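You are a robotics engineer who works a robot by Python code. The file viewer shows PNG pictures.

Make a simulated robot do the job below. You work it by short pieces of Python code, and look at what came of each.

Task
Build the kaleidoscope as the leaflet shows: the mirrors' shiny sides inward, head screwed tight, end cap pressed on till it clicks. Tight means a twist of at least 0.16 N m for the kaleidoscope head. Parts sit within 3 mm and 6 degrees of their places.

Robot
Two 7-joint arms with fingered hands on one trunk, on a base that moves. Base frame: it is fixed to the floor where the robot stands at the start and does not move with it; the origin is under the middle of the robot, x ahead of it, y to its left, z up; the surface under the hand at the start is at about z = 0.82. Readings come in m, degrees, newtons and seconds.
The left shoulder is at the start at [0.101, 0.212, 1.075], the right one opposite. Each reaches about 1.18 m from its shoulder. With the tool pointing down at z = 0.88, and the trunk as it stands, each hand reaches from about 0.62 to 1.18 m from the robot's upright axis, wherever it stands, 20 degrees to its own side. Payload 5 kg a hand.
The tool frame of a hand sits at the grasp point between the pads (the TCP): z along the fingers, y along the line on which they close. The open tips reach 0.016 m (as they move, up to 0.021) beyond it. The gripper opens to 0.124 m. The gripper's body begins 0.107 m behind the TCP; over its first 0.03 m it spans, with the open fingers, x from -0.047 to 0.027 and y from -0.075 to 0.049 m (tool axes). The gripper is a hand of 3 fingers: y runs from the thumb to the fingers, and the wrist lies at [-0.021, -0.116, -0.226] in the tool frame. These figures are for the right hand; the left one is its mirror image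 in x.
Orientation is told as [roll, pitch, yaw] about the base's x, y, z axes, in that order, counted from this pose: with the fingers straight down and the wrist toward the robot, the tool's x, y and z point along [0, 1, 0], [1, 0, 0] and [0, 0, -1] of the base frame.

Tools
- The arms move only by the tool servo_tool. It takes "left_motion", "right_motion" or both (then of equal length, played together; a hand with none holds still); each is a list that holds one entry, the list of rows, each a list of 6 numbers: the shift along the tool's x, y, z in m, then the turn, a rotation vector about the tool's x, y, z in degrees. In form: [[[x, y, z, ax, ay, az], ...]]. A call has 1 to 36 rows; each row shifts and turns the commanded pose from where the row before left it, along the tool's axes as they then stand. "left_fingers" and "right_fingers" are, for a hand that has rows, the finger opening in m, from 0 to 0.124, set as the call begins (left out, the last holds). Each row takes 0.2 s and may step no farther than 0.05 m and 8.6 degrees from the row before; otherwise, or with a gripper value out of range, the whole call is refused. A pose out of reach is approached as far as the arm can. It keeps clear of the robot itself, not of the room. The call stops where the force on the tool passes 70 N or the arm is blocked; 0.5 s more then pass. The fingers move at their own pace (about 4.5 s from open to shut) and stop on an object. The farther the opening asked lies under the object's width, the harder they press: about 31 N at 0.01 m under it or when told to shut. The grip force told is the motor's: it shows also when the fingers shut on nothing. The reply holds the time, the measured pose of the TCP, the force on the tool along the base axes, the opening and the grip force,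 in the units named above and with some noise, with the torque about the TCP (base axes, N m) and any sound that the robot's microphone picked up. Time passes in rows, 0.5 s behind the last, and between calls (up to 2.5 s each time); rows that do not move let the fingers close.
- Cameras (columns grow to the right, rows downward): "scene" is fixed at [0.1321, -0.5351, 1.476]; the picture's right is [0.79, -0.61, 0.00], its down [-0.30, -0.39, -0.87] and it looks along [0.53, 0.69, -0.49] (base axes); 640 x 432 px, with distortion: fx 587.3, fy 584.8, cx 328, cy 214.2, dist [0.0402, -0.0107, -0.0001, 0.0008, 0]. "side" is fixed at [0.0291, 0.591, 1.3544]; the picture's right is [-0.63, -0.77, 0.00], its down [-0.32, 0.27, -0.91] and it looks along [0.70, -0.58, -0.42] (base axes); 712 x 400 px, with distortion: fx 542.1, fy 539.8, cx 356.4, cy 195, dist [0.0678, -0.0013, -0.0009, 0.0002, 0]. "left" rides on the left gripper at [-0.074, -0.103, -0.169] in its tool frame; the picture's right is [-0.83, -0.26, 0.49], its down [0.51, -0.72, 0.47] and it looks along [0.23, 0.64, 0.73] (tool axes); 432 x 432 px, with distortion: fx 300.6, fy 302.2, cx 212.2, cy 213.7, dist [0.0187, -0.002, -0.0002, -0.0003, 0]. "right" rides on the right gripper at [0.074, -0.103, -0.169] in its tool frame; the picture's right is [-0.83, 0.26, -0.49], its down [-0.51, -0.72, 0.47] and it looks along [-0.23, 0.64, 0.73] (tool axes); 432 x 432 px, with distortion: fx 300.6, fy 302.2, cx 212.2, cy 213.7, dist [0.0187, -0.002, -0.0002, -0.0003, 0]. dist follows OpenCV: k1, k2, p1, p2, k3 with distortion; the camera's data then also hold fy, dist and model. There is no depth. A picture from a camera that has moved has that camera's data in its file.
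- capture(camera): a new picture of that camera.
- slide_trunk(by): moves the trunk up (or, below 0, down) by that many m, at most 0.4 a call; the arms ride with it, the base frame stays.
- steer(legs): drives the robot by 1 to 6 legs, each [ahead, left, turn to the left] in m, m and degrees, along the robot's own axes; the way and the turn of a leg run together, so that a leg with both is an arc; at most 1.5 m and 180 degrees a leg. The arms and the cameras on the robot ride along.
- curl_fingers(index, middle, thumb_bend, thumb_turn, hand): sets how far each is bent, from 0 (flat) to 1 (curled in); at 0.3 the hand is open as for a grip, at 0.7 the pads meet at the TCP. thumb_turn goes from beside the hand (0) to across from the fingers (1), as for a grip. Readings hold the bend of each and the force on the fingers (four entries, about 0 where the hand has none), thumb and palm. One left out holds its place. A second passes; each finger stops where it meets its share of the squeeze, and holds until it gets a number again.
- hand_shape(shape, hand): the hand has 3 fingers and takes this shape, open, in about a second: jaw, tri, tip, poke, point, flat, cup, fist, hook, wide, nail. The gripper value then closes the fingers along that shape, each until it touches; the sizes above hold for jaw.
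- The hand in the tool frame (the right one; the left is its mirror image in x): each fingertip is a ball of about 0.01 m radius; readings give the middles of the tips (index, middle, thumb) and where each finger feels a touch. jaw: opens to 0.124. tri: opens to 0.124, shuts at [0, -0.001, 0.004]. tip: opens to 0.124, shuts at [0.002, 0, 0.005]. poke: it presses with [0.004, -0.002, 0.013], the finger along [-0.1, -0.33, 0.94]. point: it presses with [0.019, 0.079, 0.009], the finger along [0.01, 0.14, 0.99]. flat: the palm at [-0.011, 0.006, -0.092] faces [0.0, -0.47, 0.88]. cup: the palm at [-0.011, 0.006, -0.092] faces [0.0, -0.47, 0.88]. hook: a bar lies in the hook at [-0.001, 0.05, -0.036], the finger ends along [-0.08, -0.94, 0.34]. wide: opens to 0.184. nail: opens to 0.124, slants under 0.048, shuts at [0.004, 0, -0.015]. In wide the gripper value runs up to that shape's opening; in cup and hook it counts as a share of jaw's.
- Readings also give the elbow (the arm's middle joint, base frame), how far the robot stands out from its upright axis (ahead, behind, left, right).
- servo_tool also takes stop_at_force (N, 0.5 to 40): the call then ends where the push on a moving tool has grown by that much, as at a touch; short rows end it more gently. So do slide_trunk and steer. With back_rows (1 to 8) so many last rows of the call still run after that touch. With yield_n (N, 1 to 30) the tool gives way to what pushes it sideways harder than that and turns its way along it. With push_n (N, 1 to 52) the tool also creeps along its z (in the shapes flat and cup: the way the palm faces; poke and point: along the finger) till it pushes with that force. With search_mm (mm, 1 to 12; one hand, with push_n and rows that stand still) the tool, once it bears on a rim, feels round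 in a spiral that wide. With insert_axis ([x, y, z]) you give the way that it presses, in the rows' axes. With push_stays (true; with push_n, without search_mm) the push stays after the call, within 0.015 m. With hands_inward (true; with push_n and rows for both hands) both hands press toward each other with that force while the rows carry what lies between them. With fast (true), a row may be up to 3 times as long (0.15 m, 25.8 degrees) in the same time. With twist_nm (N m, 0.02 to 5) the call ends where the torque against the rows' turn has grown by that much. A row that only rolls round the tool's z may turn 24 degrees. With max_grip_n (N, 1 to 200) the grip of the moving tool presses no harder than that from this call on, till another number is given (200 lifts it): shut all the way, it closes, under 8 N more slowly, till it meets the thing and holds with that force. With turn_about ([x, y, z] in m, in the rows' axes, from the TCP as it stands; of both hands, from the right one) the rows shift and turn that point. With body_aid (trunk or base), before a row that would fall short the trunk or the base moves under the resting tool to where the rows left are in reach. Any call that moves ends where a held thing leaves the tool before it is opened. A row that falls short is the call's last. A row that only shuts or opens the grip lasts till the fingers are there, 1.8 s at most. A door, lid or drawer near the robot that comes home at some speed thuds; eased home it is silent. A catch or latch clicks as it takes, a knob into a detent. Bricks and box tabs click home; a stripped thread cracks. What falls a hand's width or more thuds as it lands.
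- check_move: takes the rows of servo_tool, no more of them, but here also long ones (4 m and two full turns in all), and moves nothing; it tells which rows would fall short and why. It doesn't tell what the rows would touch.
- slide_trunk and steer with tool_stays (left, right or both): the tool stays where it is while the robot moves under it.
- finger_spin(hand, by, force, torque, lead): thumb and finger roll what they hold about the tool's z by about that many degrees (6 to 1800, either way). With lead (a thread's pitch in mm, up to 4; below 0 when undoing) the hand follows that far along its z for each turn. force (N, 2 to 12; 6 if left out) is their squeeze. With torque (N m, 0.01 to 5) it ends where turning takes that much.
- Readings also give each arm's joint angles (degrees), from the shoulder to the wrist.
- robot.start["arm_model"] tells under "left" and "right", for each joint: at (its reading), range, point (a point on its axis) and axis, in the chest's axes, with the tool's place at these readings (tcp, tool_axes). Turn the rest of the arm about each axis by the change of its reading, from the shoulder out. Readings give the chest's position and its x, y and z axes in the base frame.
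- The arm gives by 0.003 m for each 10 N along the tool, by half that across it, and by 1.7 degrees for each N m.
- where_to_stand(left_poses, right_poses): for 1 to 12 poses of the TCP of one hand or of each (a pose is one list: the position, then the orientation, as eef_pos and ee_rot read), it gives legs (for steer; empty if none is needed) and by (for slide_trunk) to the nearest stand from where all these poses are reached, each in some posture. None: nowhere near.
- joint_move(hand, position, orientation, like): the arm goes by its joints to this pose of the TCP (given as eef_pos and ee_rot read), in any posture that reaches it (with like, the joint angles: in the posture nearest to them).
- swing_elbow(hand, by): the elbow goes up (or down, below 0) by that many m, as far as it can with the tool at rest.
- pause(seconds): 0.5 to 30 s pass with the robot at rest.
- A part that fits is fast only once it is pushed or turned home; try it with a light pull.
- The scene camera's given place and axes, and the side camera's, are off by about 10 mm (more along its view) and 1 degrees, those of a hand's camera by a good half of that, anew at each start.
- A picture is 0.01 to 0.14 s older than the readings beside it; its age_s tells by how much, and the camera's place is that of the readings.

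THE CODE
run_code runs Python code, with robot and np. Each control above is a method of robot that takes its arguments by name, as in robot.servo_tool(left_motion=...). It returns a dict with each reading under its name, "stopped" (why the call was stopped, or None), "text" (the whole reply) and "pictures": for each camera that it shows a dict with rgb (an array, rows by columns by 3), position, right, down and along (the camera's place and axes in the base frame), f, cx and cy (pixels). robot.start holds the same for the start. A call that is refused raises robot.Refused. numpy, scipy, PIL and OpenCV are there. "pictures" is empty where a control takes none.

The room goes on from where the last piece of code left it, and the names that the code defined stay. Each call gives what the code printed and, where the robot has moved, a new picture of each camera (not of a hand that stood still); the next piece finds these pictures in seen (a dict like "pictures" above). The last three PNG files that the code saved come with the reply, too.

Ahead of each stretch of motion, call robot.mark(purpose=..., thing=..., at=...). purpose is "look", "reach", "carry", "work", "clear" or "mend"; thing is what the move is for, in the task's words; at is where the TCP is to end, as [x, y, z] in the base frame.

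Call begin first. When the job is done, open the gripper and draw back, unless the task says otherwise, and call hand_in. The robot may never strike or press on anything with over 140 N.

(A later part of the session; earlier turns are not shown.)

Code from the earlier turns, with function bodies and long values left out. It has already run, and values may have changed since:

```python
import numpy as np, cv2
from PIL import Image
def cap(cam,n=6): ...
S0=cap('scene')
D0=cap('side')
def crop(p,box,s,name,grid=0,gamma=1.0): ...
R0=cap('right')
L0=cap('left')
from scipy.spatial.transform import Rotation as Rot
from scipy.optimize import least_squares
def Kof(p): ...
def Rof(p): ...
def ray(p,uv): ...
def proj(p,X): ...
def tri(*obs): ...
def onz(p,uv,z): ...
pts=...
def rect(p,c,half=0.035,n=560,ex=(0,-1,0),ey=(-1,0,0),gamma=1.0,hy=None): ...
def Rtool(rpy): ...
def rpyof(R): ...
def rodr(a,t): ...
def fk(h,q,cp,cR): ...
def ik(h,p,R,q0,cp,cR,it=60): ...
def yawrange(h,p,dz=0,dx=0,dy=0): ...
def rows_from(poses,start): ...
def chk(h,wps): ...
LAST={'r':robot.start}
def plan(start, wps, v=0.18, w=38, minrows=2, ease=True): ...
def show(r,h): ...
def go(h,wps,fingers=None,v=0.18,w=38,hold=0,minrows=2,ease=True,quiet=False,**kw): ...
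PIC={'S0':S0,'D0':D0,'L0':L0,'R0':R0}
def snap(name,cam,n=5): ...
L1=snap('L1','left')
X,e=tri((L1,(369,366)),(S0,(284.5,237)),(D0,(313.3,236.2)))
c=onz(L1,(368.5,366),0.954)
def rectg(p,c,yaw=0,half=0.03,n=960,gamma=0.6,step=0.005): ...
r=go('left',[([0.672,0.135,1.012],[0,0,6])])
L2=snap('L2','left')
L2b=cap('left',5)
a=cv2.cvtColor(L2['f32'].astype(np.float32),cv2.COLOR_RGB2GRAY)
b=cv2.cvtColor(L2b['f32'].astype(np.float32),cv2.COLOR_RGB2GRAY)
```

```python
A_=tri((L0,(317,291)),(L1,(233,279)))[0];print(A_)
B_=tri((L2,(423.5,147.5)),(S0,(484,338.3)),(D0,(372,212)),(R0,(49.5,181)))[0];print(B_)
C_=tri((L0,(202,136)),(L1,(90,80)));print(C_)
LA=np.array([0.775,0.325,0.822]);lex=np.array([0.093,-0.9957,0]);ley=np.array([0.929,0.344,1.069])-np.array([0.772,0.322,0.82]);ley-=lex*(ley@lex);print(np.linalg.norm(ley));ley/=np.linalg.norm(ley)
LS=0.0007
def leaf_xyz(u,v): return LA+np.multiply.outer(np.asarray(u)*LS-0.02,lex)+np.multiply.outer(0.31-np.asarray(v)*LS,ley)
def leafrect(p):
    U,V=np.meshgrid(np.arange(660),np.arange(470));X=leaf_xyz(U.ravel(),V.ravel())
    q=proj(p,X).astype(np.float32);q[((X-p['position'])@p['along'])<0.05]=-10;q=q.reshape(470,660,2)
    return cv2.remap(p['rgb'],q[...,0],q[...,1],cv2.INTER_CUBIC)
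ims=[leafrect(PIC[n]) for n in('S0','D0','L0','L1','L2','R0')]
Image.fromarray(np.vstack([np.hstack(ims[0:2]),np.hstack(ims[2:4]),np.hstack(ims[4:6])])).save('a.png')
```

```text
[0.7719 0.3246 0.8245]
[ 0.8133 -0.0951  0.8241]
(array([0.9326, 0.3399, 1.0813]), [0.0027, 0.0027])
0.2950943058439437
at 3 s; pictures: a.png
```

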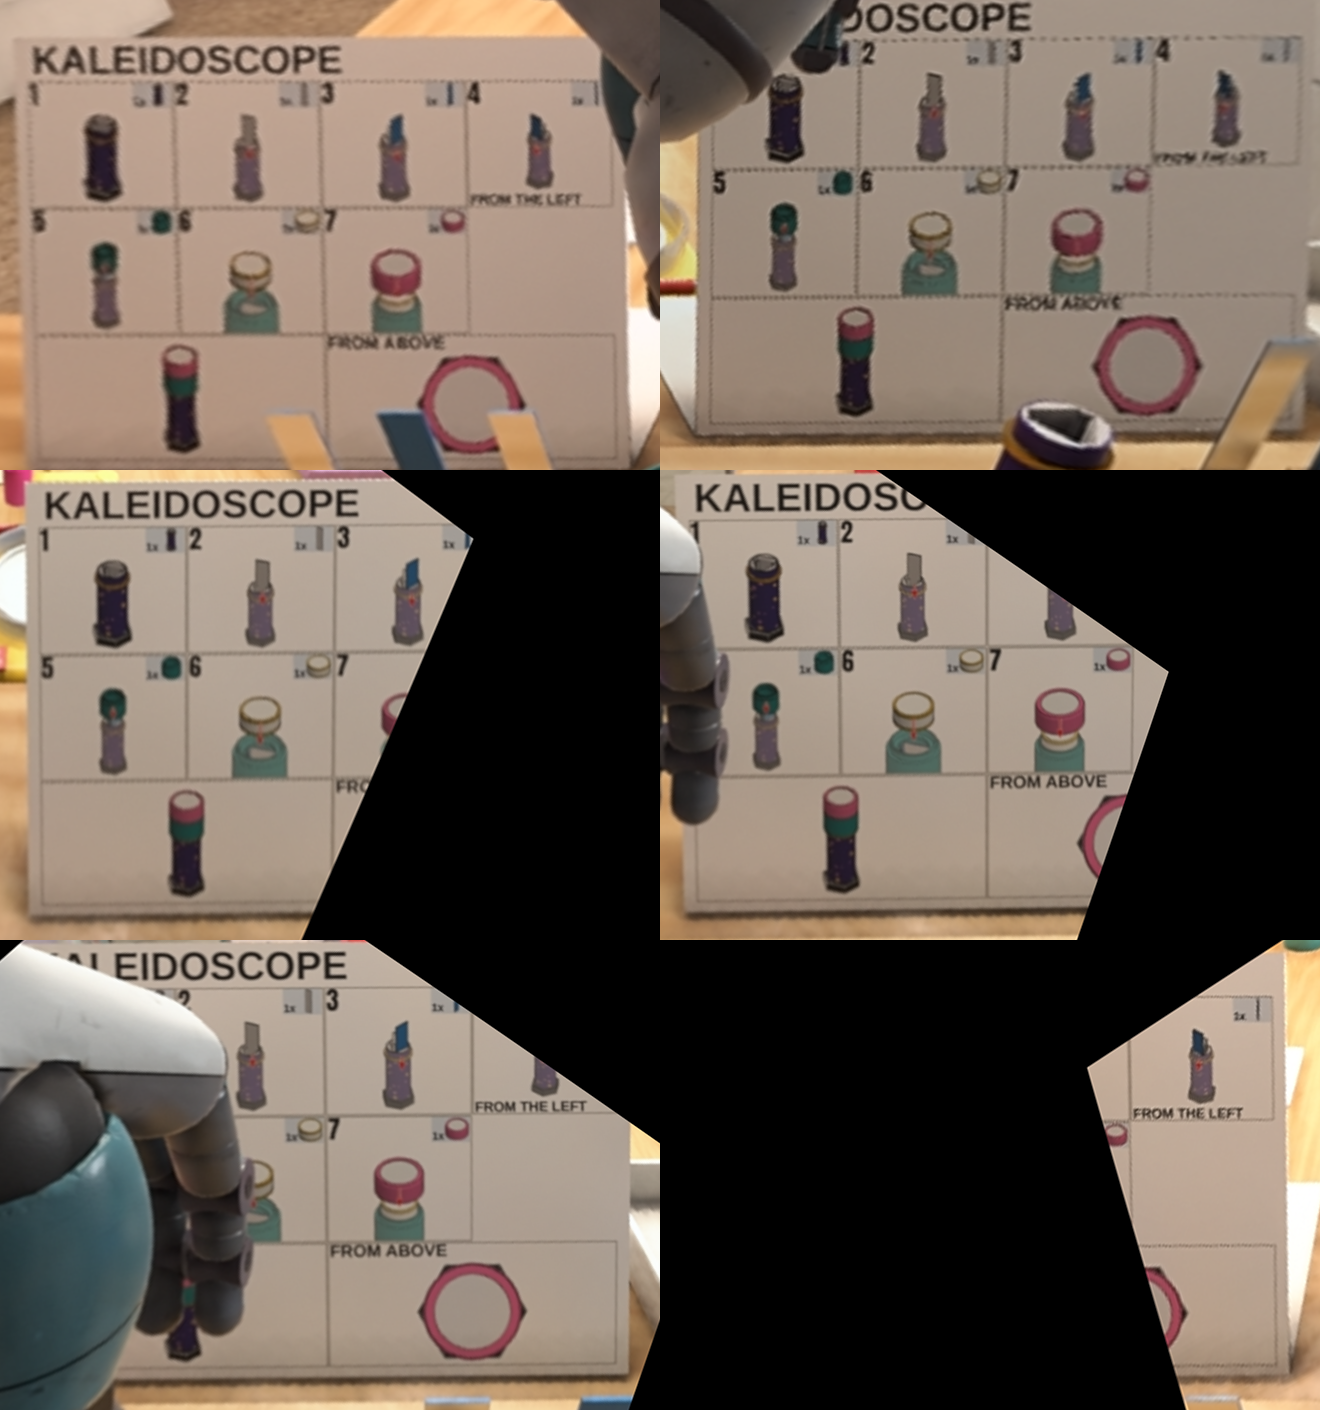

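```python
TPL=leafrect(PIC['S0'])
FE={'K':(48,62,20,18),'LE':(110,62,22,18),'DO':(175,62,22,18),'OP':(280,62,22,18),'PE':(325,62,22,18),'n2':(170,97,22,14),'n3':(318,97,22,14),'n4':(462,97,22,14),'i4':(585,97,20,14),
't1':(102,157,24,48),'t2':(248,157,20,48),'t3':(394,157,20,48),'t4':(539,150,20,40),'fr':(490,199,22,12),'lf':(565,199,22,12),'n5':(42,221,14,16),'n6':(170,221,24,16),'n7':(318,221,24,16),'i7':(453,220,18,16),
't5':(105,285,20,48),'t6':(250,292,32,44),'t7':(396,290,32,44),'fa':(347,343,22,12),'ab':(425,343,22,11),'fin':(181,398,24,56),'rg':(470,378,50,26)}
def gray(a): return cv2.GaussianBlur(cv2.cvtColor(a,cv2.COLOR_RGB2GRAY).astype(np.float32),(0,0),1.2)
def sub(m,x,y):
    dx=(m[y,x-1]-m[y,x+1])/(2*(m[y,x-1]-2*m[y,x]+m[y,x+1]));dy=(m[y-1,x]-m[y+1,x])/(2*(m[y-1,x]-2*m[y,x]+m[y+1,x]));return dx,dy
def leafmatch(p,off,sr=16,thr=0.85):
    g=np.pad(gray(leafrect(p)),100);t=gray(TPL);out={}
    for k,(u,v,a,b) in FE.items():
        tp=t[v-b:v+b+1,u-a:u+a+1];U=u+off[0]+100;V=v+off[1]+100
        m=cv2.matchTemplate(g[V-b-sr:V+b+sr+1,U-a-sr:U+a+sr+1],tp,cv2.TM_CCOEFF_NORMED)
        _,mx,_,(x,y)=cv2.minMaxLoc(m)
        if mx<thr or min(x,y)==0 or max(x,y)==2*sr: continue
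        if g[V-sr+y-b:V-sr+y+b+1,U-sr+x-a:U-sr+x+a+1].min()<3: continue
        dx,dy=sub(m,x,y);out['lf_'+k]=tuple(proj(p,leaf_xyz(u+off[0]+x-sr+dx,v+off[1]+y-sr+dy))[0])
    return out
OBS={}
for n,off in(('S0',(0,0)),('D0',(22,-40)),('L0',(10,-25)),('L1',(2,-30)),('L2',(3,-32)),('R0',(3,-25))):
    OBS[n]=leafmatch(PIC[n],off,thr=0.85 if n=='D0' else 0.9);print(n,len(OBS[n]),list(OBS[n]))
def cp_(box,s,x,y): return (box[0]+x/s-0.5,box[1]+y/s-0.5)
for k,o in pts.items():
    if k in('boardFL','leafL','leafR','leafTL','tube','cap'):continue
    for p,uv in o:
        n='S0' if p is S0 else 'D0' if p is D0 else 'R0' if p is R0 else 'L0'
        OBS[n][k]=uv
b=(272,272);OBS['L1'].update(c1=cp_(b,7,444,558),c2=cp_(b,7,720,441),c3=cp_(b,7,824,507),c6=cp_(b,7,441,662),c4=cp_(b,7,846,866),hx1=cp_(b,7,1015,652))
b=(130,320);OBS['L2'].update(c1=cp_(b,8,274,511),c2=cp_(b,8,502,399),c3=cp_(b,8,556,466),c6=cp_(b,8,250,612),c4=cp_(b,8,492,822),hx1=cp_(b,8,941,371))
b=(272,160);OBS['L2'].update(m1L=cp_(b,6,297,350),m1R=cp_(b,6,490,241),m2L=cp_(b,6,784,80),cell=cp_(b,6,180,817))
def ellc(p,seed,z,kind='white',half=0.035):
    c=onz(p,seed,z);n=350;a=rect(p,c,half,n).astype(float)
    g=a[...,1];hi=g[n//2-5:n//2+5,n//2-5:n//2+5].mean();P_=[]
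    for th in np.linspace(0,2*np.pi,48,endpoint=False):
        rr=np.arange(40,170,0.5);x=(n-1)/2+rr*np.cos(th);y=(n-1)/2+rr*np.sin(th)
        v=cv2.remap(g.astype(np.float32),x[None].astype(np.float32),y[None].astype(np.float32),cv2.INTER_LINEAR)[0]
        i=np.argmax(v<hi-40);P_.append((x[i],y[i]))
    P_=(np.array(P_)-(n-1)/2)*2*half/(n-1)
    s=least_squares(lambda q:np.hypot(P_[:,0]-q[0],P_[:,1]-q[1])-q[2],[0,0,0.02],loss='cauchy',f_scale=0.0003).x
    return tuple(proj(p,c+[-s[1],-s[0],0])[0]),s[2]
for n,sd in(('L0',(337,368.5)),('L1',(225,367)),('L2',(124,386)),('D0',(210,317.7))):
    uv,rad=ellc(PIC[n],sd,0.851);print(n,uv,rad);OBS[n]['cap']=uv
NOM={}
for h,sg in(('left',-1),('right',1)):
    ps=[p for p in PIC.values() if p['cam']==h]
    NOM[h]=(np.array([sg*0.074,-0.103,-0.169]),Rot.from_matrix([Rtool(p['rot']).T@Rof(p) for p in ps]).mean().as_matrix())
def campose(p,cal,dp=np.zeros(6),mode='tcp'):
    c=p['cam']
    if c in('left','right') and mode=='tcp':
        Rt=Rtool(p['rot']);R=Rt@NOM[c][1];t=p['tcp']+Rt@NOM[c][0]
    else: R=Rof(p);t=np.array(p['position'])
    t=t+R@cal[c][:3];R=R@Rot.from_rotvec(cal[c][3:]).as_matrix()
    if c in('left','right'):
        D=Rot.from_rotvec(dp[3:]).as_matrix();t=p['tcp']+D@(t-p['tcp'])+dp[:3];R=D@R
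    q=dict(p);q.update(position=t,right=R[:,0],down=R[:,1],along=R[:,2]);return q
CAMS=['scene','side','left','right']
def BA(mode='tcp',sp=0.0005,sr=0.08,names=None,verbose=True,extra=None):
    names=names or list(OBS);cnt={}
    for n in names:
        for k in OBS[n]:cnt.setdefault(k,[]).append(n)
    keys=[k for k in cnt if len(cnt[k])>=2];X0=np.array([tri(*[(PIC[n],OBS[n][k]) for n in cnt[k]])[0] for k in keys])
    hn=[n for n in names if PIC[n]['cam'] in('left','right')]
    idx={n:[keys.index(k) for k in OBS[n] if k in keys] for n in names};uv={n:np.array([OBS[n][k] for k in OBS[n] if k in keys]) for n in names}
    sg={n:np.array([0.2 if k.startswith('lf_') else 0.35 for k in OBS[n] if k in keys])[:,None] for n in names}
    def un(x):
        cal={c:x[6*i:6*i+6] for i,c in enumerate(CAMS)};dp={n:x[24+6*i:30+6*i] for i,n in enumerate(hn)};return cal,dp,x[24+6*len(hn):].reshape(-1,3)
    def f(x):
        cal,dp,X=un(x);o=[];cams={}
        for n in names:
            cams[n]=campose(PIC[n],cal,dp.get(n,np.zeros(6)),mode)
            if len(idx[n]):o.append(((proj(cams[n],X[idx[n]])-uv[n])/sg[n]).ravel())
        for c in CAMS:
            k=1 if c in('scene','side') else 0.5;o.append(cal[c]/(k*np.array([.008,.008,.014,.015,.015,.015])))
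        for n in hn:o.append(dp[n]/np.r_[[sp]*3,[np.radians(sr)]*3])
        if extra:o.append(np.array(extra(dict(zip(keys,X)),cams)))
        return np.concatenate(o)
    s=least_squares(f,np.r_[np.zeros(24+6*len(hn)),X0.ravel()],loss='soft_l1',f_scale=2,x_scale=0.001)
    cal,dp,X=un(s.x);cams={n:campose(PIC[n],cal,dp.get(n,np.zeros(6)),mode) for n in names}
    if verbose:
        print(mode,'cost',round(s.cost,1),len(s.fun),len(s.x))
        for c in CAMS:print(' ',c,(cal[c][:3]*1e3).round(1),np.degrees(cal[c][3:]).round(2))
        for n in names:print(' ',n,'rms',np.sqrt(((proj(cams[n],X[idx[n]])-uv[n])**2).mean()).round(2) if len(idx[n]) else None,*(((dp[n][:3]*1e3).round(2),np.degrees(dp[n][3:]).round(2)) if n in dp else ()))
        for k,x in zip(keys,X):
            if not k.startswith('lf_'):print('  ',k,x)
    return cal,cams,dict(zip(keys,X)),dp
_=BA('given');CAL,CC,XP,DP=BA('tcp')
```

```text
S0 26 ['lf_K', 'lf_LE', 'lf_DO', 'lf_OP', 'lf_PE', 'lf_n2', 'lf_n3', 'lf_n4', 'lf_i4', 'lf_t1', 'lf_t2', 'lf_t3', 'lf_t4', 'lf_fr', 'lf_lf', 'lf_n5', 'lf_n6', 'lf_n7', 'lf_i7', 'lf_t5', 'lf_t6', 'lf_t7', 'lf_fa', 'lf_ab', 'lf_fin', 'lf_rg']
D0 21 ['lf_OP', 'lf_PE', 'lf_n3', 'lf_n4', 'lf_t1', 'lf_t2', 'lf_t3', 'lf_t4', 'lf_fr', 'lf_lf', 'lf_n5', 'lf_n6', 'lf_n7', 'lf_i7', 'lf_t5', 'lf_t6', 'lf_t7', 'lf_fa', 'lf_ab', 'lf_fin', 'lf_rg']
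L0 16 ['lf_K', 'lf_LE', 'lf_DO', 'lf_OP', 'lf_PE', 'lf_n2', 'lf_n3', 'lf_t1', 'lf_t2', 'lf_t3', 'lf_n5', 'lf_n6', 'lf_n7', 'lf_t5', 'lf_t6', 'lf_fin']
L1 14 ['lf_K', 'lf_LE', 'lf_DO', 'lf_n2', 'lf_t1', 'lf_t2', 'lf_n6', 'lf_n7', 'lf_t5', 'lf_t6', 'lf_t7', 'lf_fa', 'lf_ab', 'lf_fin']
L2 14 ['lf_DO', 'lf_OP', 'lf_PE', 'lf_n3', 'lf_t2', 'lf_t3', 'lf_fr', 'lf_lf', 'lf_n7', 'lf_i7', 'lf_t7', 'lf_fa', 'lf_ab', 'lf_rg']
R0 3 ['lf_t4', 'lf_fr', 'lf_lf']
L0 (np.float64(336.5337106264105), np.float64(368.02037788230257)) 0.021117375208633053
L1 (np.float64(221.36976492999963), np.float64(365.67711980578315)) 0.021033236317265256
L2 (np.float64(124.02956630907853), np.float64(384.80265185496273)) 0.020874589110737213
D0 (np.float64(210.06201417335183), np.float64(317.7110629944177)) 0.021277850933369237
given cost 157.4 316 171
  scene [14.2 -6.8  5.1] [ 0.63 -0.52 -0.6 ]
  side [5.6 0.1 2.8] [-0.55 -0.75  0.03]
  left [0.4 3.9 1.1] [ 0.   -0.46 -0.02]
  right [-1.2 -0.  -8.2] [ 0.15 -0.   -0.16]
  S0 rms 0.12
  D0 rms 0.12
  L0 rms 0.03 [0.17 0.32 0.23] [ 0.02 -0.04  0.01]
  L1 rms 0.19 [ 0.42 -1.1  -0.23] [ 0.02 -0.02 -0.04]
  L2 rms 3.38 [-0.68  0.49 -0.04] [-0.03  0.04  0.03]
  R0 rms 0.1 [-0.03  0.02  0.02] [-0.   -0.    0.01]
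   cell [0.6905 0.107  0.8486]
   head [ 0.7515 -0.1498  0.8734]
   m1L [0.7035 0.0521 0.9586]
   m1R [0.7057 0.0254 0.9601]
   m2L [ 0.7101 -0.0124  0.9592]
   m2R [ 0.7125 -0.0391  0.9603]
   m3L [ 0.7173 -0.0766  0.9592]
   m3R [ 0.7192 -0.1036  0.9606]
   boardFR [ 0.8045 -0.1815  0.83  ]
   cap [0.6613 0.353  0.855 ]
   c1 [0.6248 0.2149 0.9579]
   c2 [0.6279 0.1875 0.9571]
   c3 [0.6206 0.182  0.9577]
   c6 [0.6168 0.2187 0.9574]
   c4 [0.5951 0.1935 0.9571]
   hx1 [0.613  0.1711 0.898 ]
tcp cost 156.2 316 171
  scene [14.1 -9.2  3.7] [ 0.49 -0.33 -0.62]
  side [2.5 0.6 3.8] [-0.44 -0.57 -0.02]
  left [1.5 2.8 1.1] [ 0.12 -0.27 -0.02]
  right [-1.7 -0.2 -7.9] [ 0.06  0.11 -0.14]
  S0 rms 0.12
  D0 rms 0.12
  L0 rms 0.03 [ 0.11  0.2  -0.22] [ 0.01 -0.03  0.01]
  L1 rms 0.19 [ 0.28 -0.12  0.97] [ 0.   -0.08  0.02]
  L2 rms 3.36 [-0.43 -0.09 -0.59] [-0.01  0.1  -0.04]
  R0 rms 0.11 [-0.03  0.03  0.01] [-0.01 -0.    0.  ]
   cell [0.6935 0.1049 0.8482]
   head [ 0.7539 -0.1525  0.8738]
   m1L [0.7063 0.0502 0.9586]
   m1R [0.7085 0.0234 0.9602]
   m2L [ 0.7128 -0.0145  0.9594]
   m2R [ 0.715  -0.0412  0.9606]
   m3L [ 0.7198 -0.0788  0.9596]
   m3R [ 0.7216 -0.1059  0.961 ]
   boardFR [ 0.807  -0.1845  0.8303]
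   cap [0.6648 0.3515 0.8539]
   c1 [0.6278 0.2134 0.9575]
   c2 [0.6309 0.1861 0.9567]
   c3 [0.6235 0.1806 0.9574]
   c6 [0.6199 0.2173 0.9571]
   c4 [0.5981 0.1922 0.9568]
   hx1 [0.616  0.1696 0.8974]
at 3 s; pictures: none, as the robot has not moved
```

```python
del OBS['L1']['hx1'],OBS['L2']['hx1']
_=BA('given');CAL,CC,XP,DP=BA('tcp')
m=(XP['m1L']+XP['m1R'])/2;print(m)
robot.mark(purpose='reach',thing='first mirror',at=[m[0],m[1]-0.003,0.957])
r=go('left',[([m[0],m[1]-0.003,0.985],[0,0,6])],fingers=0.03)
L3=snap('L3','left');S3=snap('S3','scene');D3=snap('D3','side')
crop(L3,(160,200,320,370),7,'a.png',10,gamma=0.7)
crop(L3,(270,170,432,330),7,'b.png',10,gamma=0.8)
crop(S3,(340,200,440,300),10,'c.png',10,gamma=0.7)
```

```text
given cost 20.4 312 168
  scene [14.  -7.1  5.2] [ 0.61 -0.51 -0.61]
  side [5.4 0.3 2.9] [-0.53 -0.73  0.01]
  left [0.4 4.  1. ] [ 0.01 -0.44 -0.03]
  right [-1.2 -0.  -8.3] [ 0.14  0.   -0.17]
  S0 rms 0.12
  D0 rms 0.12
  L0 rms 0.03 [0.18 0.33 0.19] [ 0.03 -0.04  0.02]
  L1 rms 0.06 [ 0.39 -1.06 -0.12] [ 0.01  0.01 -0.05]
  L2 rms 0.07 [-0.65  0.46 -0.11] [-0.03  0.02  0.04]
  R0 rms 0.1 [-0.03  0.02  0.02] [-0.   -0.    0.01]
   cell [0.6905 0.1068 0.8487]
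   head [ 0.7514 -0.15    0.8736]
   m1L [0.7034 0.052  0.9587]
   m1R [0.7056 0.0253 0.9602]
   m2L [ 0.71   -0.0125  0.9594]
   m2R [ 0.7123 -0.0392  0.9605]
   m3L [ 0.7171 -0.0767  0.9594]
   m3R [ 0.719  -0.1037  0.9608]
   boardFR [ 0.8043 -0.1816  0.8302]
   cap [0.6612 0.3528 0.855 ]
   c1 [0.6248 0.2148 0.9575]
   c2 [0.6279 0.1875 0.9568]
   c3 [0.6205 0.1819 0.9575]
   c6 [0.6168 0.2187 0.9571]
   c4 [0.5951 0.1935 0.9568]
tcp cost 20.1 312 168
  scene [13.9 -9.4  3.8] [ 0.48 -0.32 -0.63]
  side [2.3 0.7 4.1] [-0.41 -0.55 -0.03]
  left [1.5 2.8 1.1] [ 0.14 -0.25 -0.03]
  right [-1.7 -0.2 -8. ] [ 0.06  0.12 -0.15]
  S0 rms 0.12
  D0 rms 0.12
  L0 rms 0.03 [ 0.12  0.19 -0.24] [ 0.01 -0.03  0.01]
  L1 rms 0.06 [ 0.25 -0.1   1.15] [-0.01 -0.05  0.01]
  L2 rms 0.07 [-0.41 -0.1  -0.67] [-0.    0.06 -0.03]
  R0 rms 0.11 [-0.03  0.03  0.01] [-0.01 -0.    0.  ]
   cell [0.6934 0.1047 0.8484]
   head [ 0.7538 -0.1526  0.8741]
   m1L [0.7062 0.0501 0.9588]
   m1R [0.7083 0.0233 0.9604]
   m2L [ 0.7127 -0.0146  0.9596]
   m2R [ 0.7149 -0.0413  0.9609]
   m3L [ 0.7196 -0.0789  0.9599]
   m3R [ 0.7215 -0.106   0.9613]
   boardFR [ 0.8068 -0.1846  0.8306]
   cap [0.6648 0.3512 0.854 ]
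   c1 [0.6278 0.2134 0.9573]
   c2 [0.6309 0.186  0.9566]
   c3 [0.6235 0.1805 0.9572]
   c6 [0.6199 0.2173 0.9569]
   c4 [0.598  0.1921 0.9565]
[0.7073 0.0367 0.9596]
t 4.7 stopped None | pos [0.7072, 0.0329, 0.9851] rot [0.2, -0.1, 5.9] F [-0.2, -0.5, 0.1] T [-0.03, 0.0, -0.01] gap 0.0281 grip 0.1
   cmd [0.7073 0.0337 0.985 ] [0. 0. 6.] q [126.7, 35.3, -72.5, 118.4, 60.5, -102.6, 80.7] elbow [0.5091, 0.4599, 1.0862] chest [0.0857, 0.0003, 1.0871]
   tips [[-0.0083, 0.0238, 0.005], [0.0148, 0.0239, 0.005], [0.0001, -0.026, 0.0039]] ff [0.0, 0.1, 0.0, 0.1, 0.0, 0.0]
    {"left joints allow a turn about the tool's z of": [240.0, -110.0]}
at 5 s; pictures: scene, left, side, a.png, b.png, c.png
```

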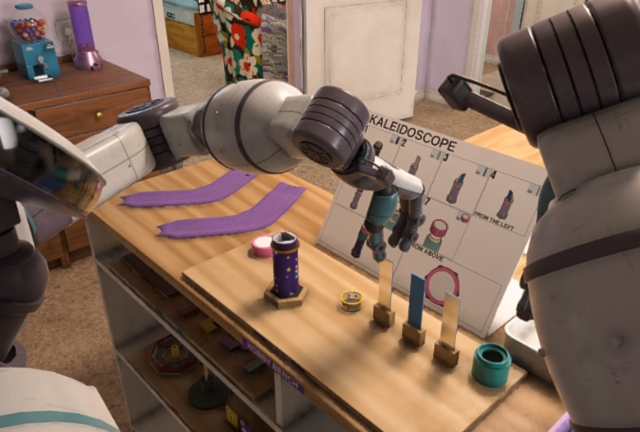

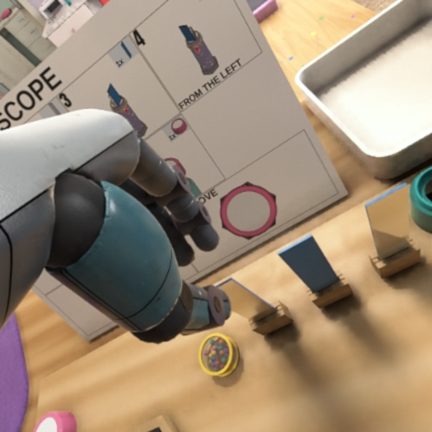

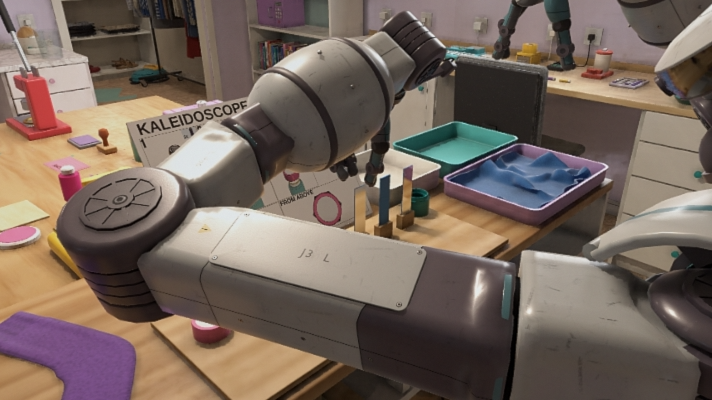

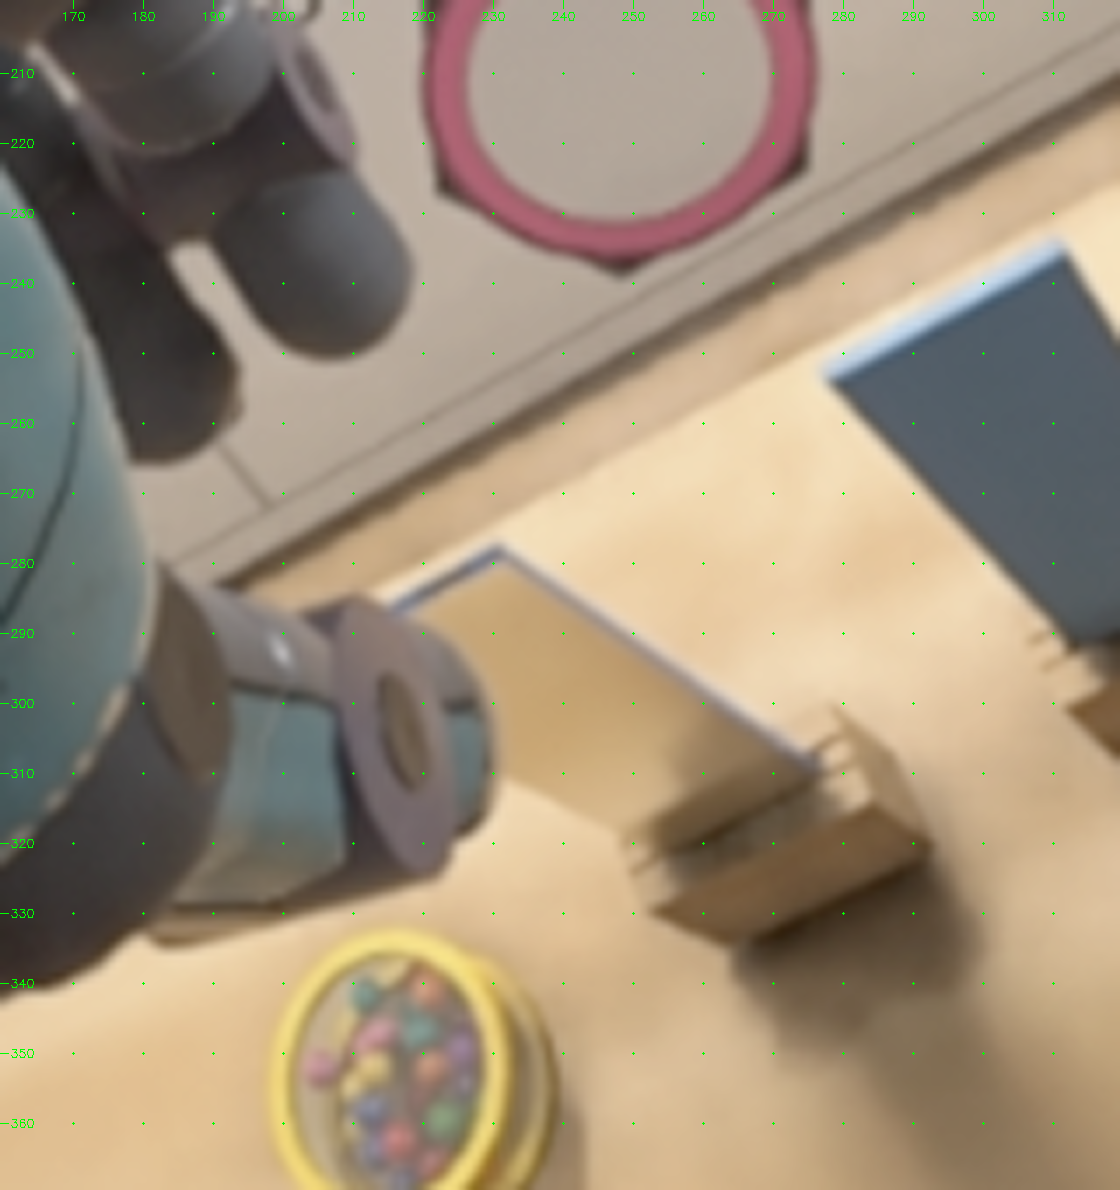

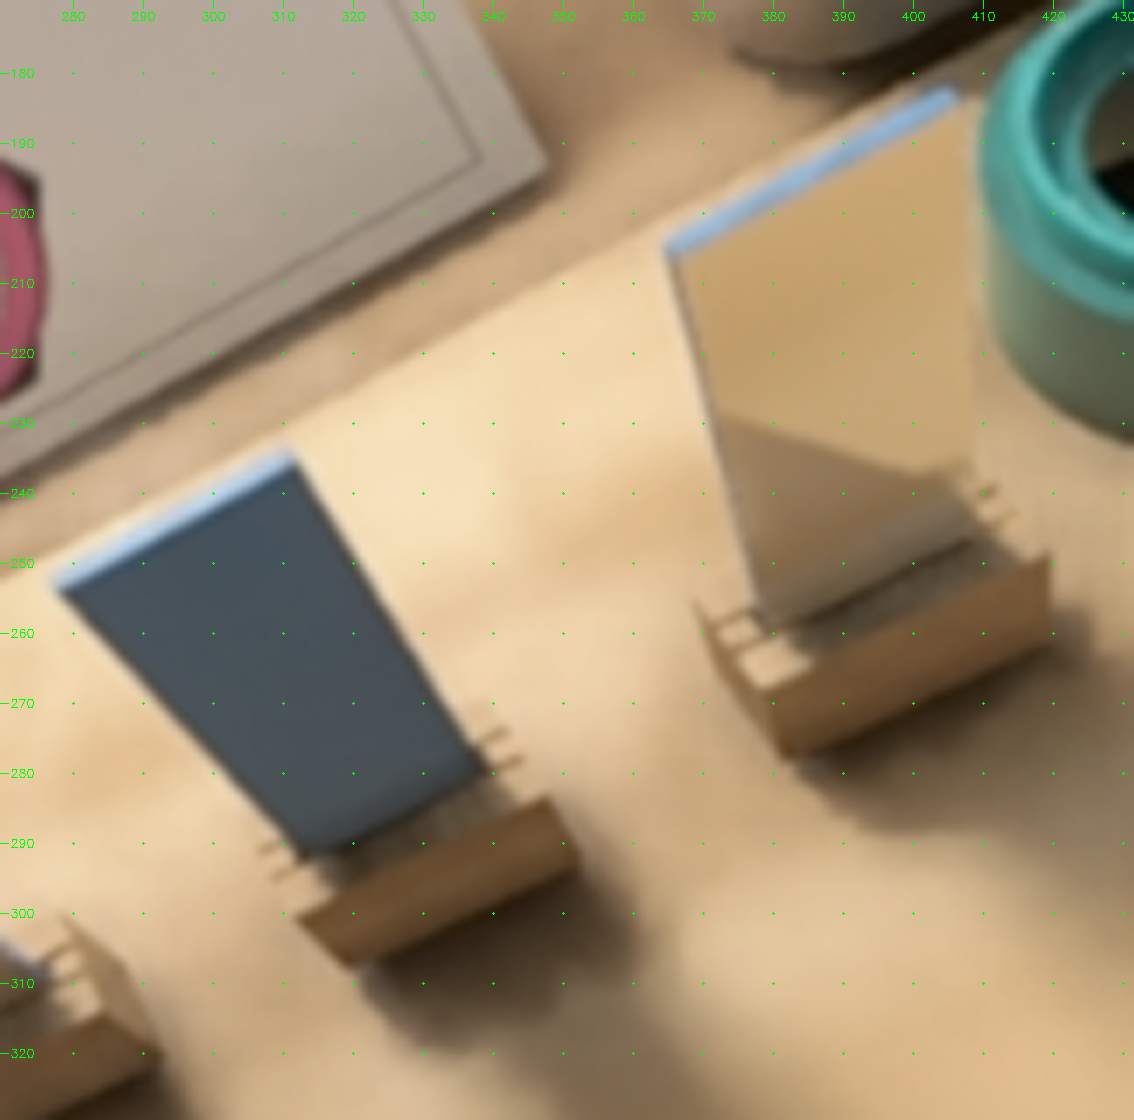

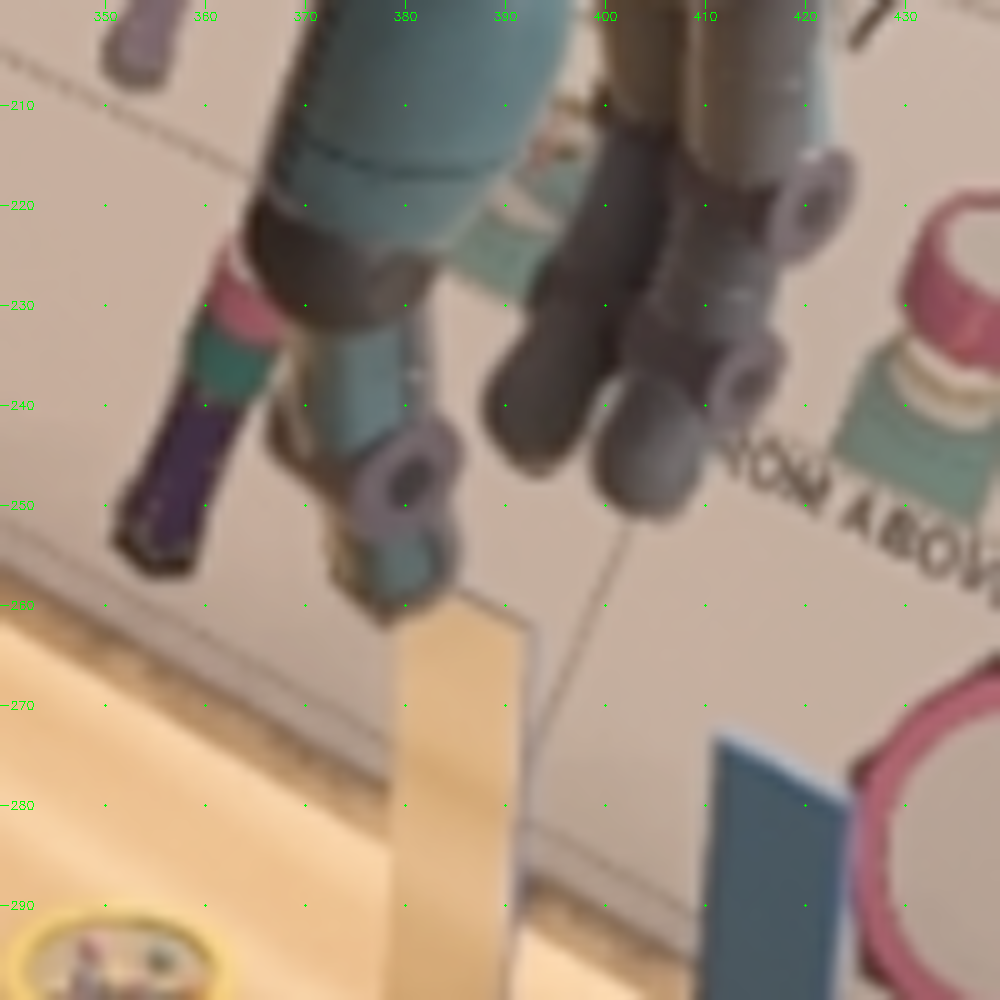

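```python
OBS['L3']=leafmatch(L3,(3,-32),thr=0.9);print(list(OBS['L3']))
b=(160,200);OBS['L3'].update(m1R=cp_(b,7,500,551))
b=(270,170);OBS['L3'].update(m2L=cp_(b,7,55,587),m2R=cp_(b,7,293,454),m3L=cp_(b,7,667,251),m3R=cp_(b,7,956,92))
_=BA('given',sp=0.001);CAL,CC,XP,DP=BA('tcp',sp=0.001)
def over(p,box,s,lines=(),balls=(),dots=(),gamma=0.7):
    a=p['rgb'][box[1]:box[3],box[0]:box[2]];a=(255*(a/255.)**gamma).astype(np.uint8)
    b=np.ascontiguousarray(cv2.resize(a,None,fx=s,fy=s,interpolation=cv2.INTER_CUBIC))
    T=lambda X:np.round(((proj(p,X)-box[:2]+0.5)*s-0.5)*16).astype(np.int32)
    L=list(lines)
    for c,rad in balls:
        d=c-p['position'];d/=np.linalg.norm(d);u=np.cross(d,[0,0,1]);u/=np.linalg.norm(u);v=np.cross(d,u);th=np.linspace(0,2*np.pi,40)
        L.append(c+rad*(np.outer(np.cos(th),u)+np.outer(np.sin(th),v)))
    for l in L: cv2.polylines(b,[T(np.array(l))],False,(0,255,0),1,cv2.LINE_AA,4)
    for d in dots: cv2.circle(b,tuple(int(x) for x in T(d)[0]),40,(255,0,0),-1,cv2.LINE_AA,4)
    return b
def tipsW(p): return p['tcp']+p['tips']@Rtool(p['rot']).T
def sv(a,n): Image.fromarray(a).save(n)
balls=[(t,0.01) for t in tipsW(L3)]
sv(over(campose(L3,CAL),(160,200,300,340),7,balls=balls),'a.png')
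sv(over(campose(S3,CAL),(350,215,430,285),12,balls=balls),'b.png')
sv(over(campose(D3,CAL),(320,140,400,210),12,balls=balls),'c.png')
```

```text
['lf_OP', 'lf_PE', 'lf_n4', 'lf_t4', 'lf_fr', 'lf_lf', 'lf_i7', 'lf_rg']
given cost 20.1 344 174
  scene [11.2 -8.1  7.1] [ 0.56 -0.25 -0.51]
  side [ 2.  -0.1  6.1] [-0.49 -0.47  0.08]
  left [0.9 2.4 2. ] [ 0.16 -0.23  0.11]
  right [-1.3  0.2 -8.3] [ 0.03  0.12 -0.01]
  S0 rms 0.12
  D0 rms 0.12
  L0 rms 0.03 [0.63 0.47 0.03] [ 0.03 -0.03 -0.  ]
  L1 rms 0.06 [ 0.12 -1.11  0.1 ] [ 0.03  0.   -0.04]
  L2 rms 0.08 [-1.55  0.93  0.27] [-0.01 -0.01  0.02]
  R0 rms 0.13 [-0.12  0.09  0.06] [-0. -0. -0.]
  L3 rms 0.07 [ 0.48 -0.37 -0.55] [-0.05  0.02  0.02]
   cell [0.6912 0.1052 0.8497]
   head [ 0.7507 -0.1511  0.8748]
   m1L [0.7038 0.0506 0.9594]
   m1R [0.7058 0.024  0.9611]
   m2L [ 0.7101 -0.0138  0.96  ]
   m2R [ 0.7122 -0.0403  0.9613]
   m3L [ 0.7166 -0.0781  0.9604]
   m3R [ 0.7188 -0.1047  0.9616]
   boardFR [ 0.8034 -0.183   0.8314]
   cap [0.6632 0.3507 0.8556]
   c1 [0.6262 0.2133 0.9582]
   c2 [0.6291 0.186  0.9575]
   c3 [0.6218 0.1805 0.9582]
   c6 [0.6182 0.2172 0.9578]
   c4 [0.5965 0.1921 0.9575]
tcp cost 19.9 344 174
  scene [ 12.5 -10.1   3.5] [ 0.43 -0.18 -0.6 ]
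  side [0.9 0.8 4.5] [-0.4  -0.47 -0.02]
  left [1.7 2.1 1.9] [ 0.17 -0.2   0.01]
  right [-1.6 -0.  -8. ] [ 0.01  0.23 -0.07]
  S0 rms 0.12
  D0 rms 0.12
  L0 rms 0.03 [ 0.4   0.33 -0.17] [ 0.   -0.03 -0.01]
  L1 rms 0.06 [ 0.27 -0.23  1.39] [-0.   -0.02  0.  ]
  L2 rms 0.08 [-0.62 -0.2  -0.7 ] [-0.    0.02 -0.06]
  R0 rms 0.13 [-0.12  0.12  0.05] [-0.01 -0.01 -0.  ]
  L3 rms 0.07 [-0.12  0.04 -0.47] [0.01 0.02 0.06]
   cell [0.6943 0.104  0.8481]
   head [ 0.7542 -0.1535  0.8739]
   m1L [0.7069 0.0494 0.9586]
   m1R [0.7088 0.0228 0.9605]
   m2L [ 0.7132 -0.0152  0.9594]
   m2R [ 0.7154 -0.0418  0.9607]
   m3L [ 0.7199 -0.0798  0.9598]
   m3R [ 0.722  -0.1066  0.9611]
   boardFR [ 0.8072 -0.1856  0.8304]
   cap [0.6661 0.3507 0.8534]
   c1 [0.6289 0.2129 0.9568]
   c2 [0.6319 0.1855 0.9561]
   c3 [0.6245 0.18   0.9568]
   c6 [0.6209 0.2168 0.9563]
   c4 [0.5991 0.1916 0.9561]
at 5 s; pictures: a.png, b.png, c.png
```

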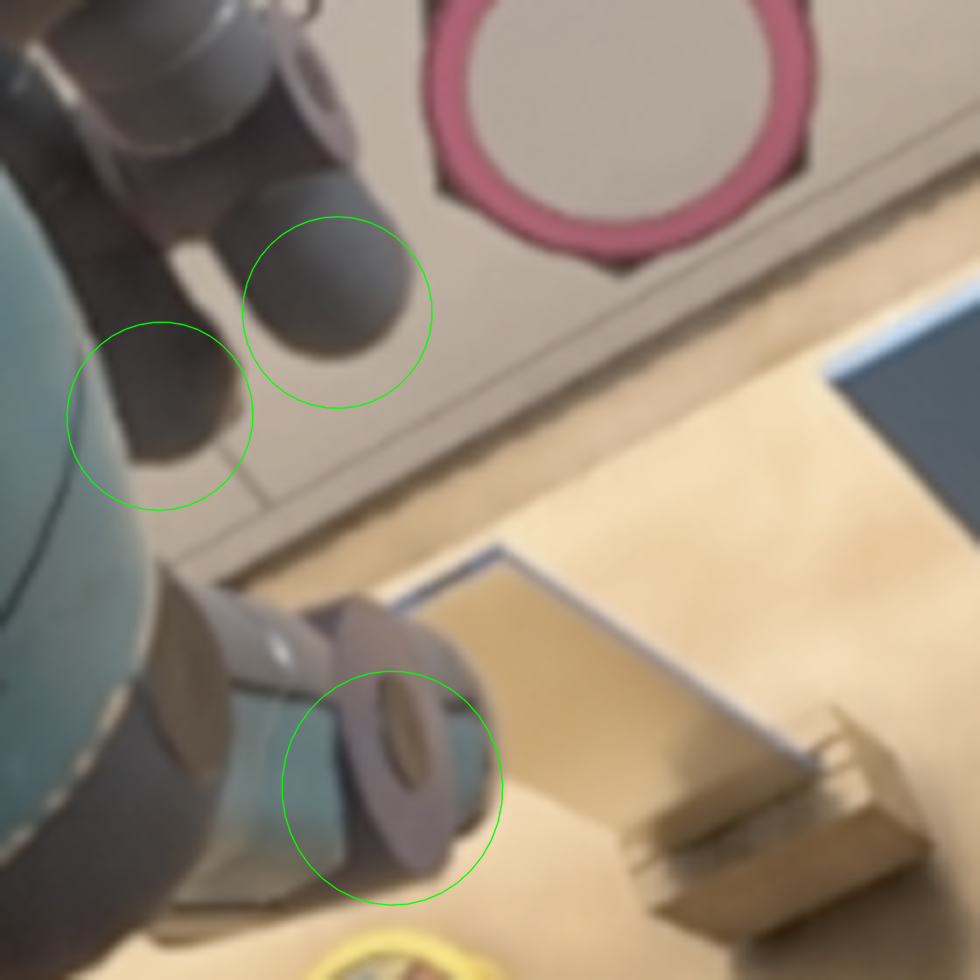

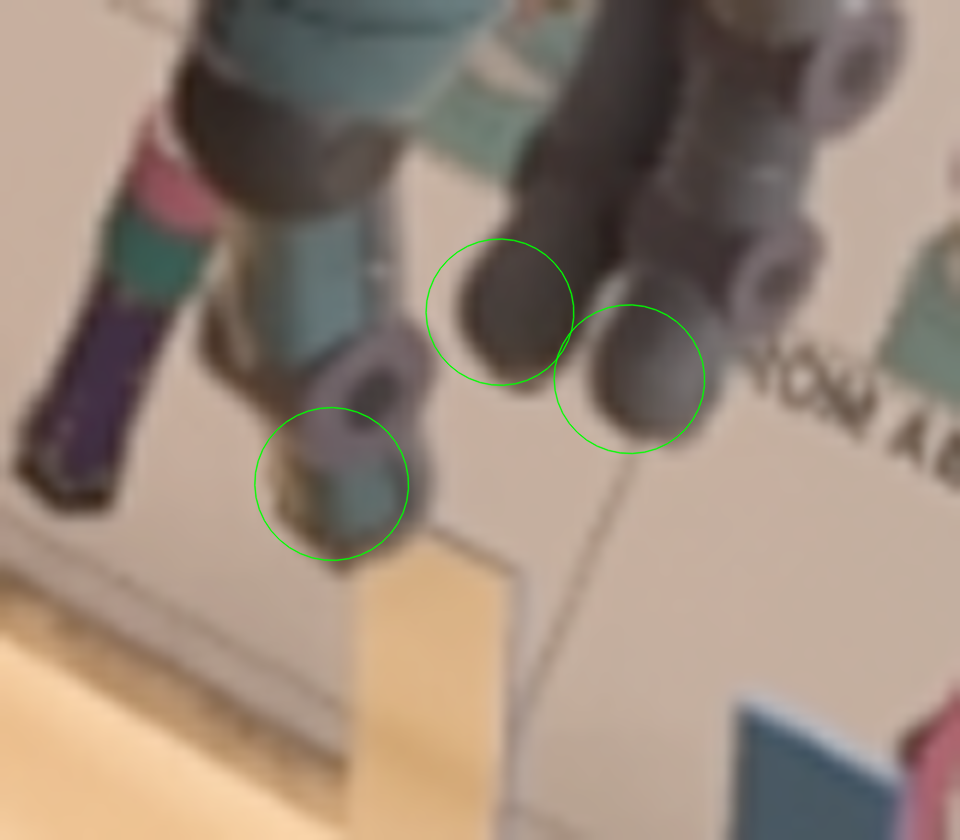

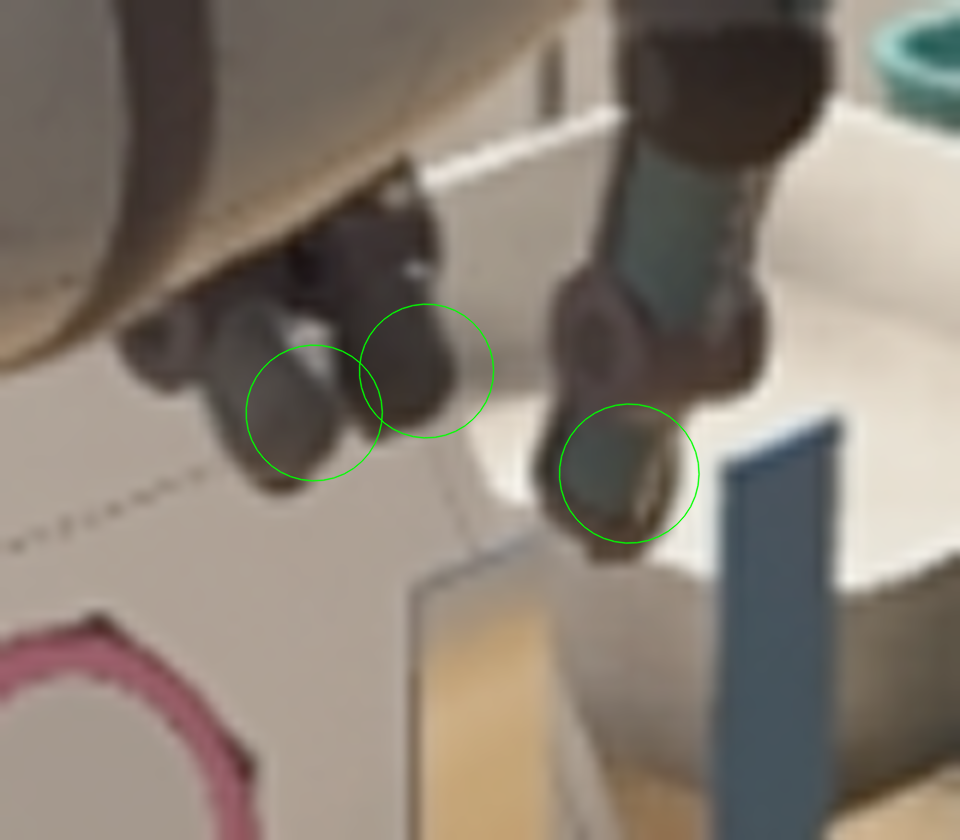

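```python
TIPOBS=[]
b=(160,200);TIPOBS+=[('L3','L3',0,cp_(b,7,330,277),1.0),('L3','L3',1,cp_(b,7,157,383),1.0)]
b=(350,215);TIPOBS+=[('S0','L3',0,cp_(b,12,657,372),.4),('S0','L3',1,cp_(b,12,527,315),.4),('S0','L3',2,cp_(b,12,355,490),.3)]
b=(320,140);TIPOBS+=[('D0','L3',0,cp_(b,12,392,378),.4),('D0','L3',1,cp_(b,12,282,423),.4),('D0','L3',2,cp_(b,12,607,478),.3)]
for i in range(3):
    X,e=tri(*[(CC[c],uv) for c,h,j,uv,s in TIPOBS if j==i]);print(i,X-tipsW(L3)[i],e)
def extra(X,cams):
    o=[]
    for c,h,j,uv,s in TIPOBS:o+=list((proj(cams[c],tipsW(PIC[h])[j])[0]-uv)/s)
    return o
CAL,CC,XP,DP=BA('tcp',sp=0.0008,extra=extra)
for i in range(3):
    X,e=tri(*[(CC[c],uv) for c,h,j,uv,s in TIPOBS if j==i]);print(i,X-tipsW(L3)[i],e)
```

```text
0 [ 0.0065  0.0014 -0.0026] [0.0004, 0.0006, 0.0002]
1 [ 0.0061  0.0014 -0.0033] [0.0003, 0.0003, 0.0]
2 [ 0.0045  0.0001 -0.0024] [0.0003, 0.0003]
tcp cost 28.5 360 174
  scene [  9.2 -12.3   0.2] [ 0.33 -0.19 -0.56]
  side [ 3.8 -0.   1.5] [-0.4  -0.39 -0.1 ]
  left [ 2.2  4.5 -3.2] [ 0.13 -0.13 -0.01]
  right [ -1.5   2.  -13. ] [-0.09  0.22 -0.12]
  S0 rms 0.12
  D0 rms 0.12
  L0 rms 0.03 [ 0.49 -0.2  -0.42] [-0.   -0.03 -0.01]
  L1 rms 0.06 [ 0.22 -0.2   1.37] [-0.01 -0.02  0.  ]
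  L2 rms 0.08 [-0.69 -0.01 -0.5 ] [-0.    0.03 -0.06]
  R0 rms 0.13 [-0.15  0.04  0.03] [-0.01 -0.   -0.  ]
  L3 rms 0.07 [-0.24  0.34 -0.25] [0.01 0.01 0.07]
   cell [0.6887 0.1029 0.8509]
   head [ 0.7484 -0.1541  0.877 ]
   m1L [0.7013 0.0485 0.9613]
   m1R [0.7033 0.0219 0.9631]
   m2L [ 0.7076 -0.016   0.9621]
   m2R [ 0.7098 -0.0426  0.9635]
   m3L [ 0.7143 -0.0805  0.9627]
   m3R [ 0.7165 -0.1072  0.9639]
   boardFR [ 0.8013 -0.1862  0.8334]
   cap [0.6606 0.3493 0.8559]
   c1 [0.6235 0.2117 0.9593]
   c2 [0.6265 0.1844 0.9587]
   c3 [0.6191 0.1789 0.9594]
   c6 [0.6155 0.2156 0.9589]
   c4 [0.5937 0.1905 0.9587]
0 [0.0009 0.0006 0.    ] [0.0005, 0.0006, 0.0002]
1 [ 0.0006  0.0005 -0.0007] [0.0003, 0.0003, 0.0]
2 [-0.0009 -0.0007  0.0002] [0.0003, 0.0003]
at 5 s; pictures: none, as the robot has not moved
```

```python
def grip_pose(i,yaw=5.5,depth=0.006):
    m=(XP['m%dL'%i]+XP['m%dR'%i])/2;R=Rtool([0,0,yaw])
    return m-R@np.array([0.0035,-0.0005,-depth])
g=grip_pose(1);print(g)
robot.mark(purpose='reach',thing='first mirror',at=list(map(float,g)))
r=go('left',[(g,[0,0,5.5])],v=0.08)
r=robot.servo_tool(left_motion=[[[0.]*6]*2],left_fingers=0.0,max_grip_n=12);LAST['r']=r;show(r,'left')
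L4=snap('L4','left');S4=snap('S4','scene');D4=snap('D4','side')
crop(L4,(160,200,320,370),6,'a.png',10,gamma=0.7)
crop(S4,(350,230,430,330),10,'b.png',10,gamma=0.7)
```

```text
[0.7031 0.0318 0.9562]
t 5.7 stopped None | pos [0.7025, 0.0314, 0.9549] rot [0.2, -0.2, 5.6] F [-0.6, 0.0, 0.1] T [-0.02, 0.02, -0.03] gap 0.0281 grip 0.1
   cmd [0.7031 0.0318 0.9562] [0.  0.  5.5] q [124.9, 36.0, -74.2, 120.0, 58.3, -100.9, 81.8] elbow [0.5099, 0.4659, 1.075] chest [0.086, 0.0004, 1.087]
   tips [[-0.0083, 0.0238, 0.005], [0.0148, 0.0239, 0.005], [0.0001, -0.026, 0.0039]] ff [0.1, 0.0, 0.0, 0.0, 0.1, 0.0]
    {"left joints allow a turn about the tool's z of": [240.0, -110.0]}
t 7.5 stopped None | pos [0.7026, 0.0313, 0.9549] rot [0.2, -0.1, 5.5] F [0.3, 0.9, -0.9] T [-0.01, -0.03, -0.02] gap 0.0 grip 11.4
   cmd [0.7031 0.0318 0.9562] [0.  0.  5.5] q [124.9, 36.0, -74.2, 120.0, 58.3, -100.9, 81.8] elbow [0.5099, 0.4659, 1.075] chest [0.086, 0.0004, 1.087]
   tips [[-0.009, 0.0071, 0.005], [0.0163, 0.0069, 0.0053], [0.0002, -0.0098, 0.0034]] ff [5.7, 4.3, 0.0, 0.1, 9.6, 0.0]
    {'left_mean force': [0.21, 0.06, 0.1], 'left_touch': [[-0.0099, 0.0003, 0.0044], [0.0158, 0.0004, 0.0046], [-0.0001, -0.0025, 0.0034]], 'right_mean force': [0.09, -0.14, 0.14], "left joints allow a turn about the tool's z of": [240.0, -110.0]}
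at 8 s; pictures: scene, left, side, a.png, b.png
```

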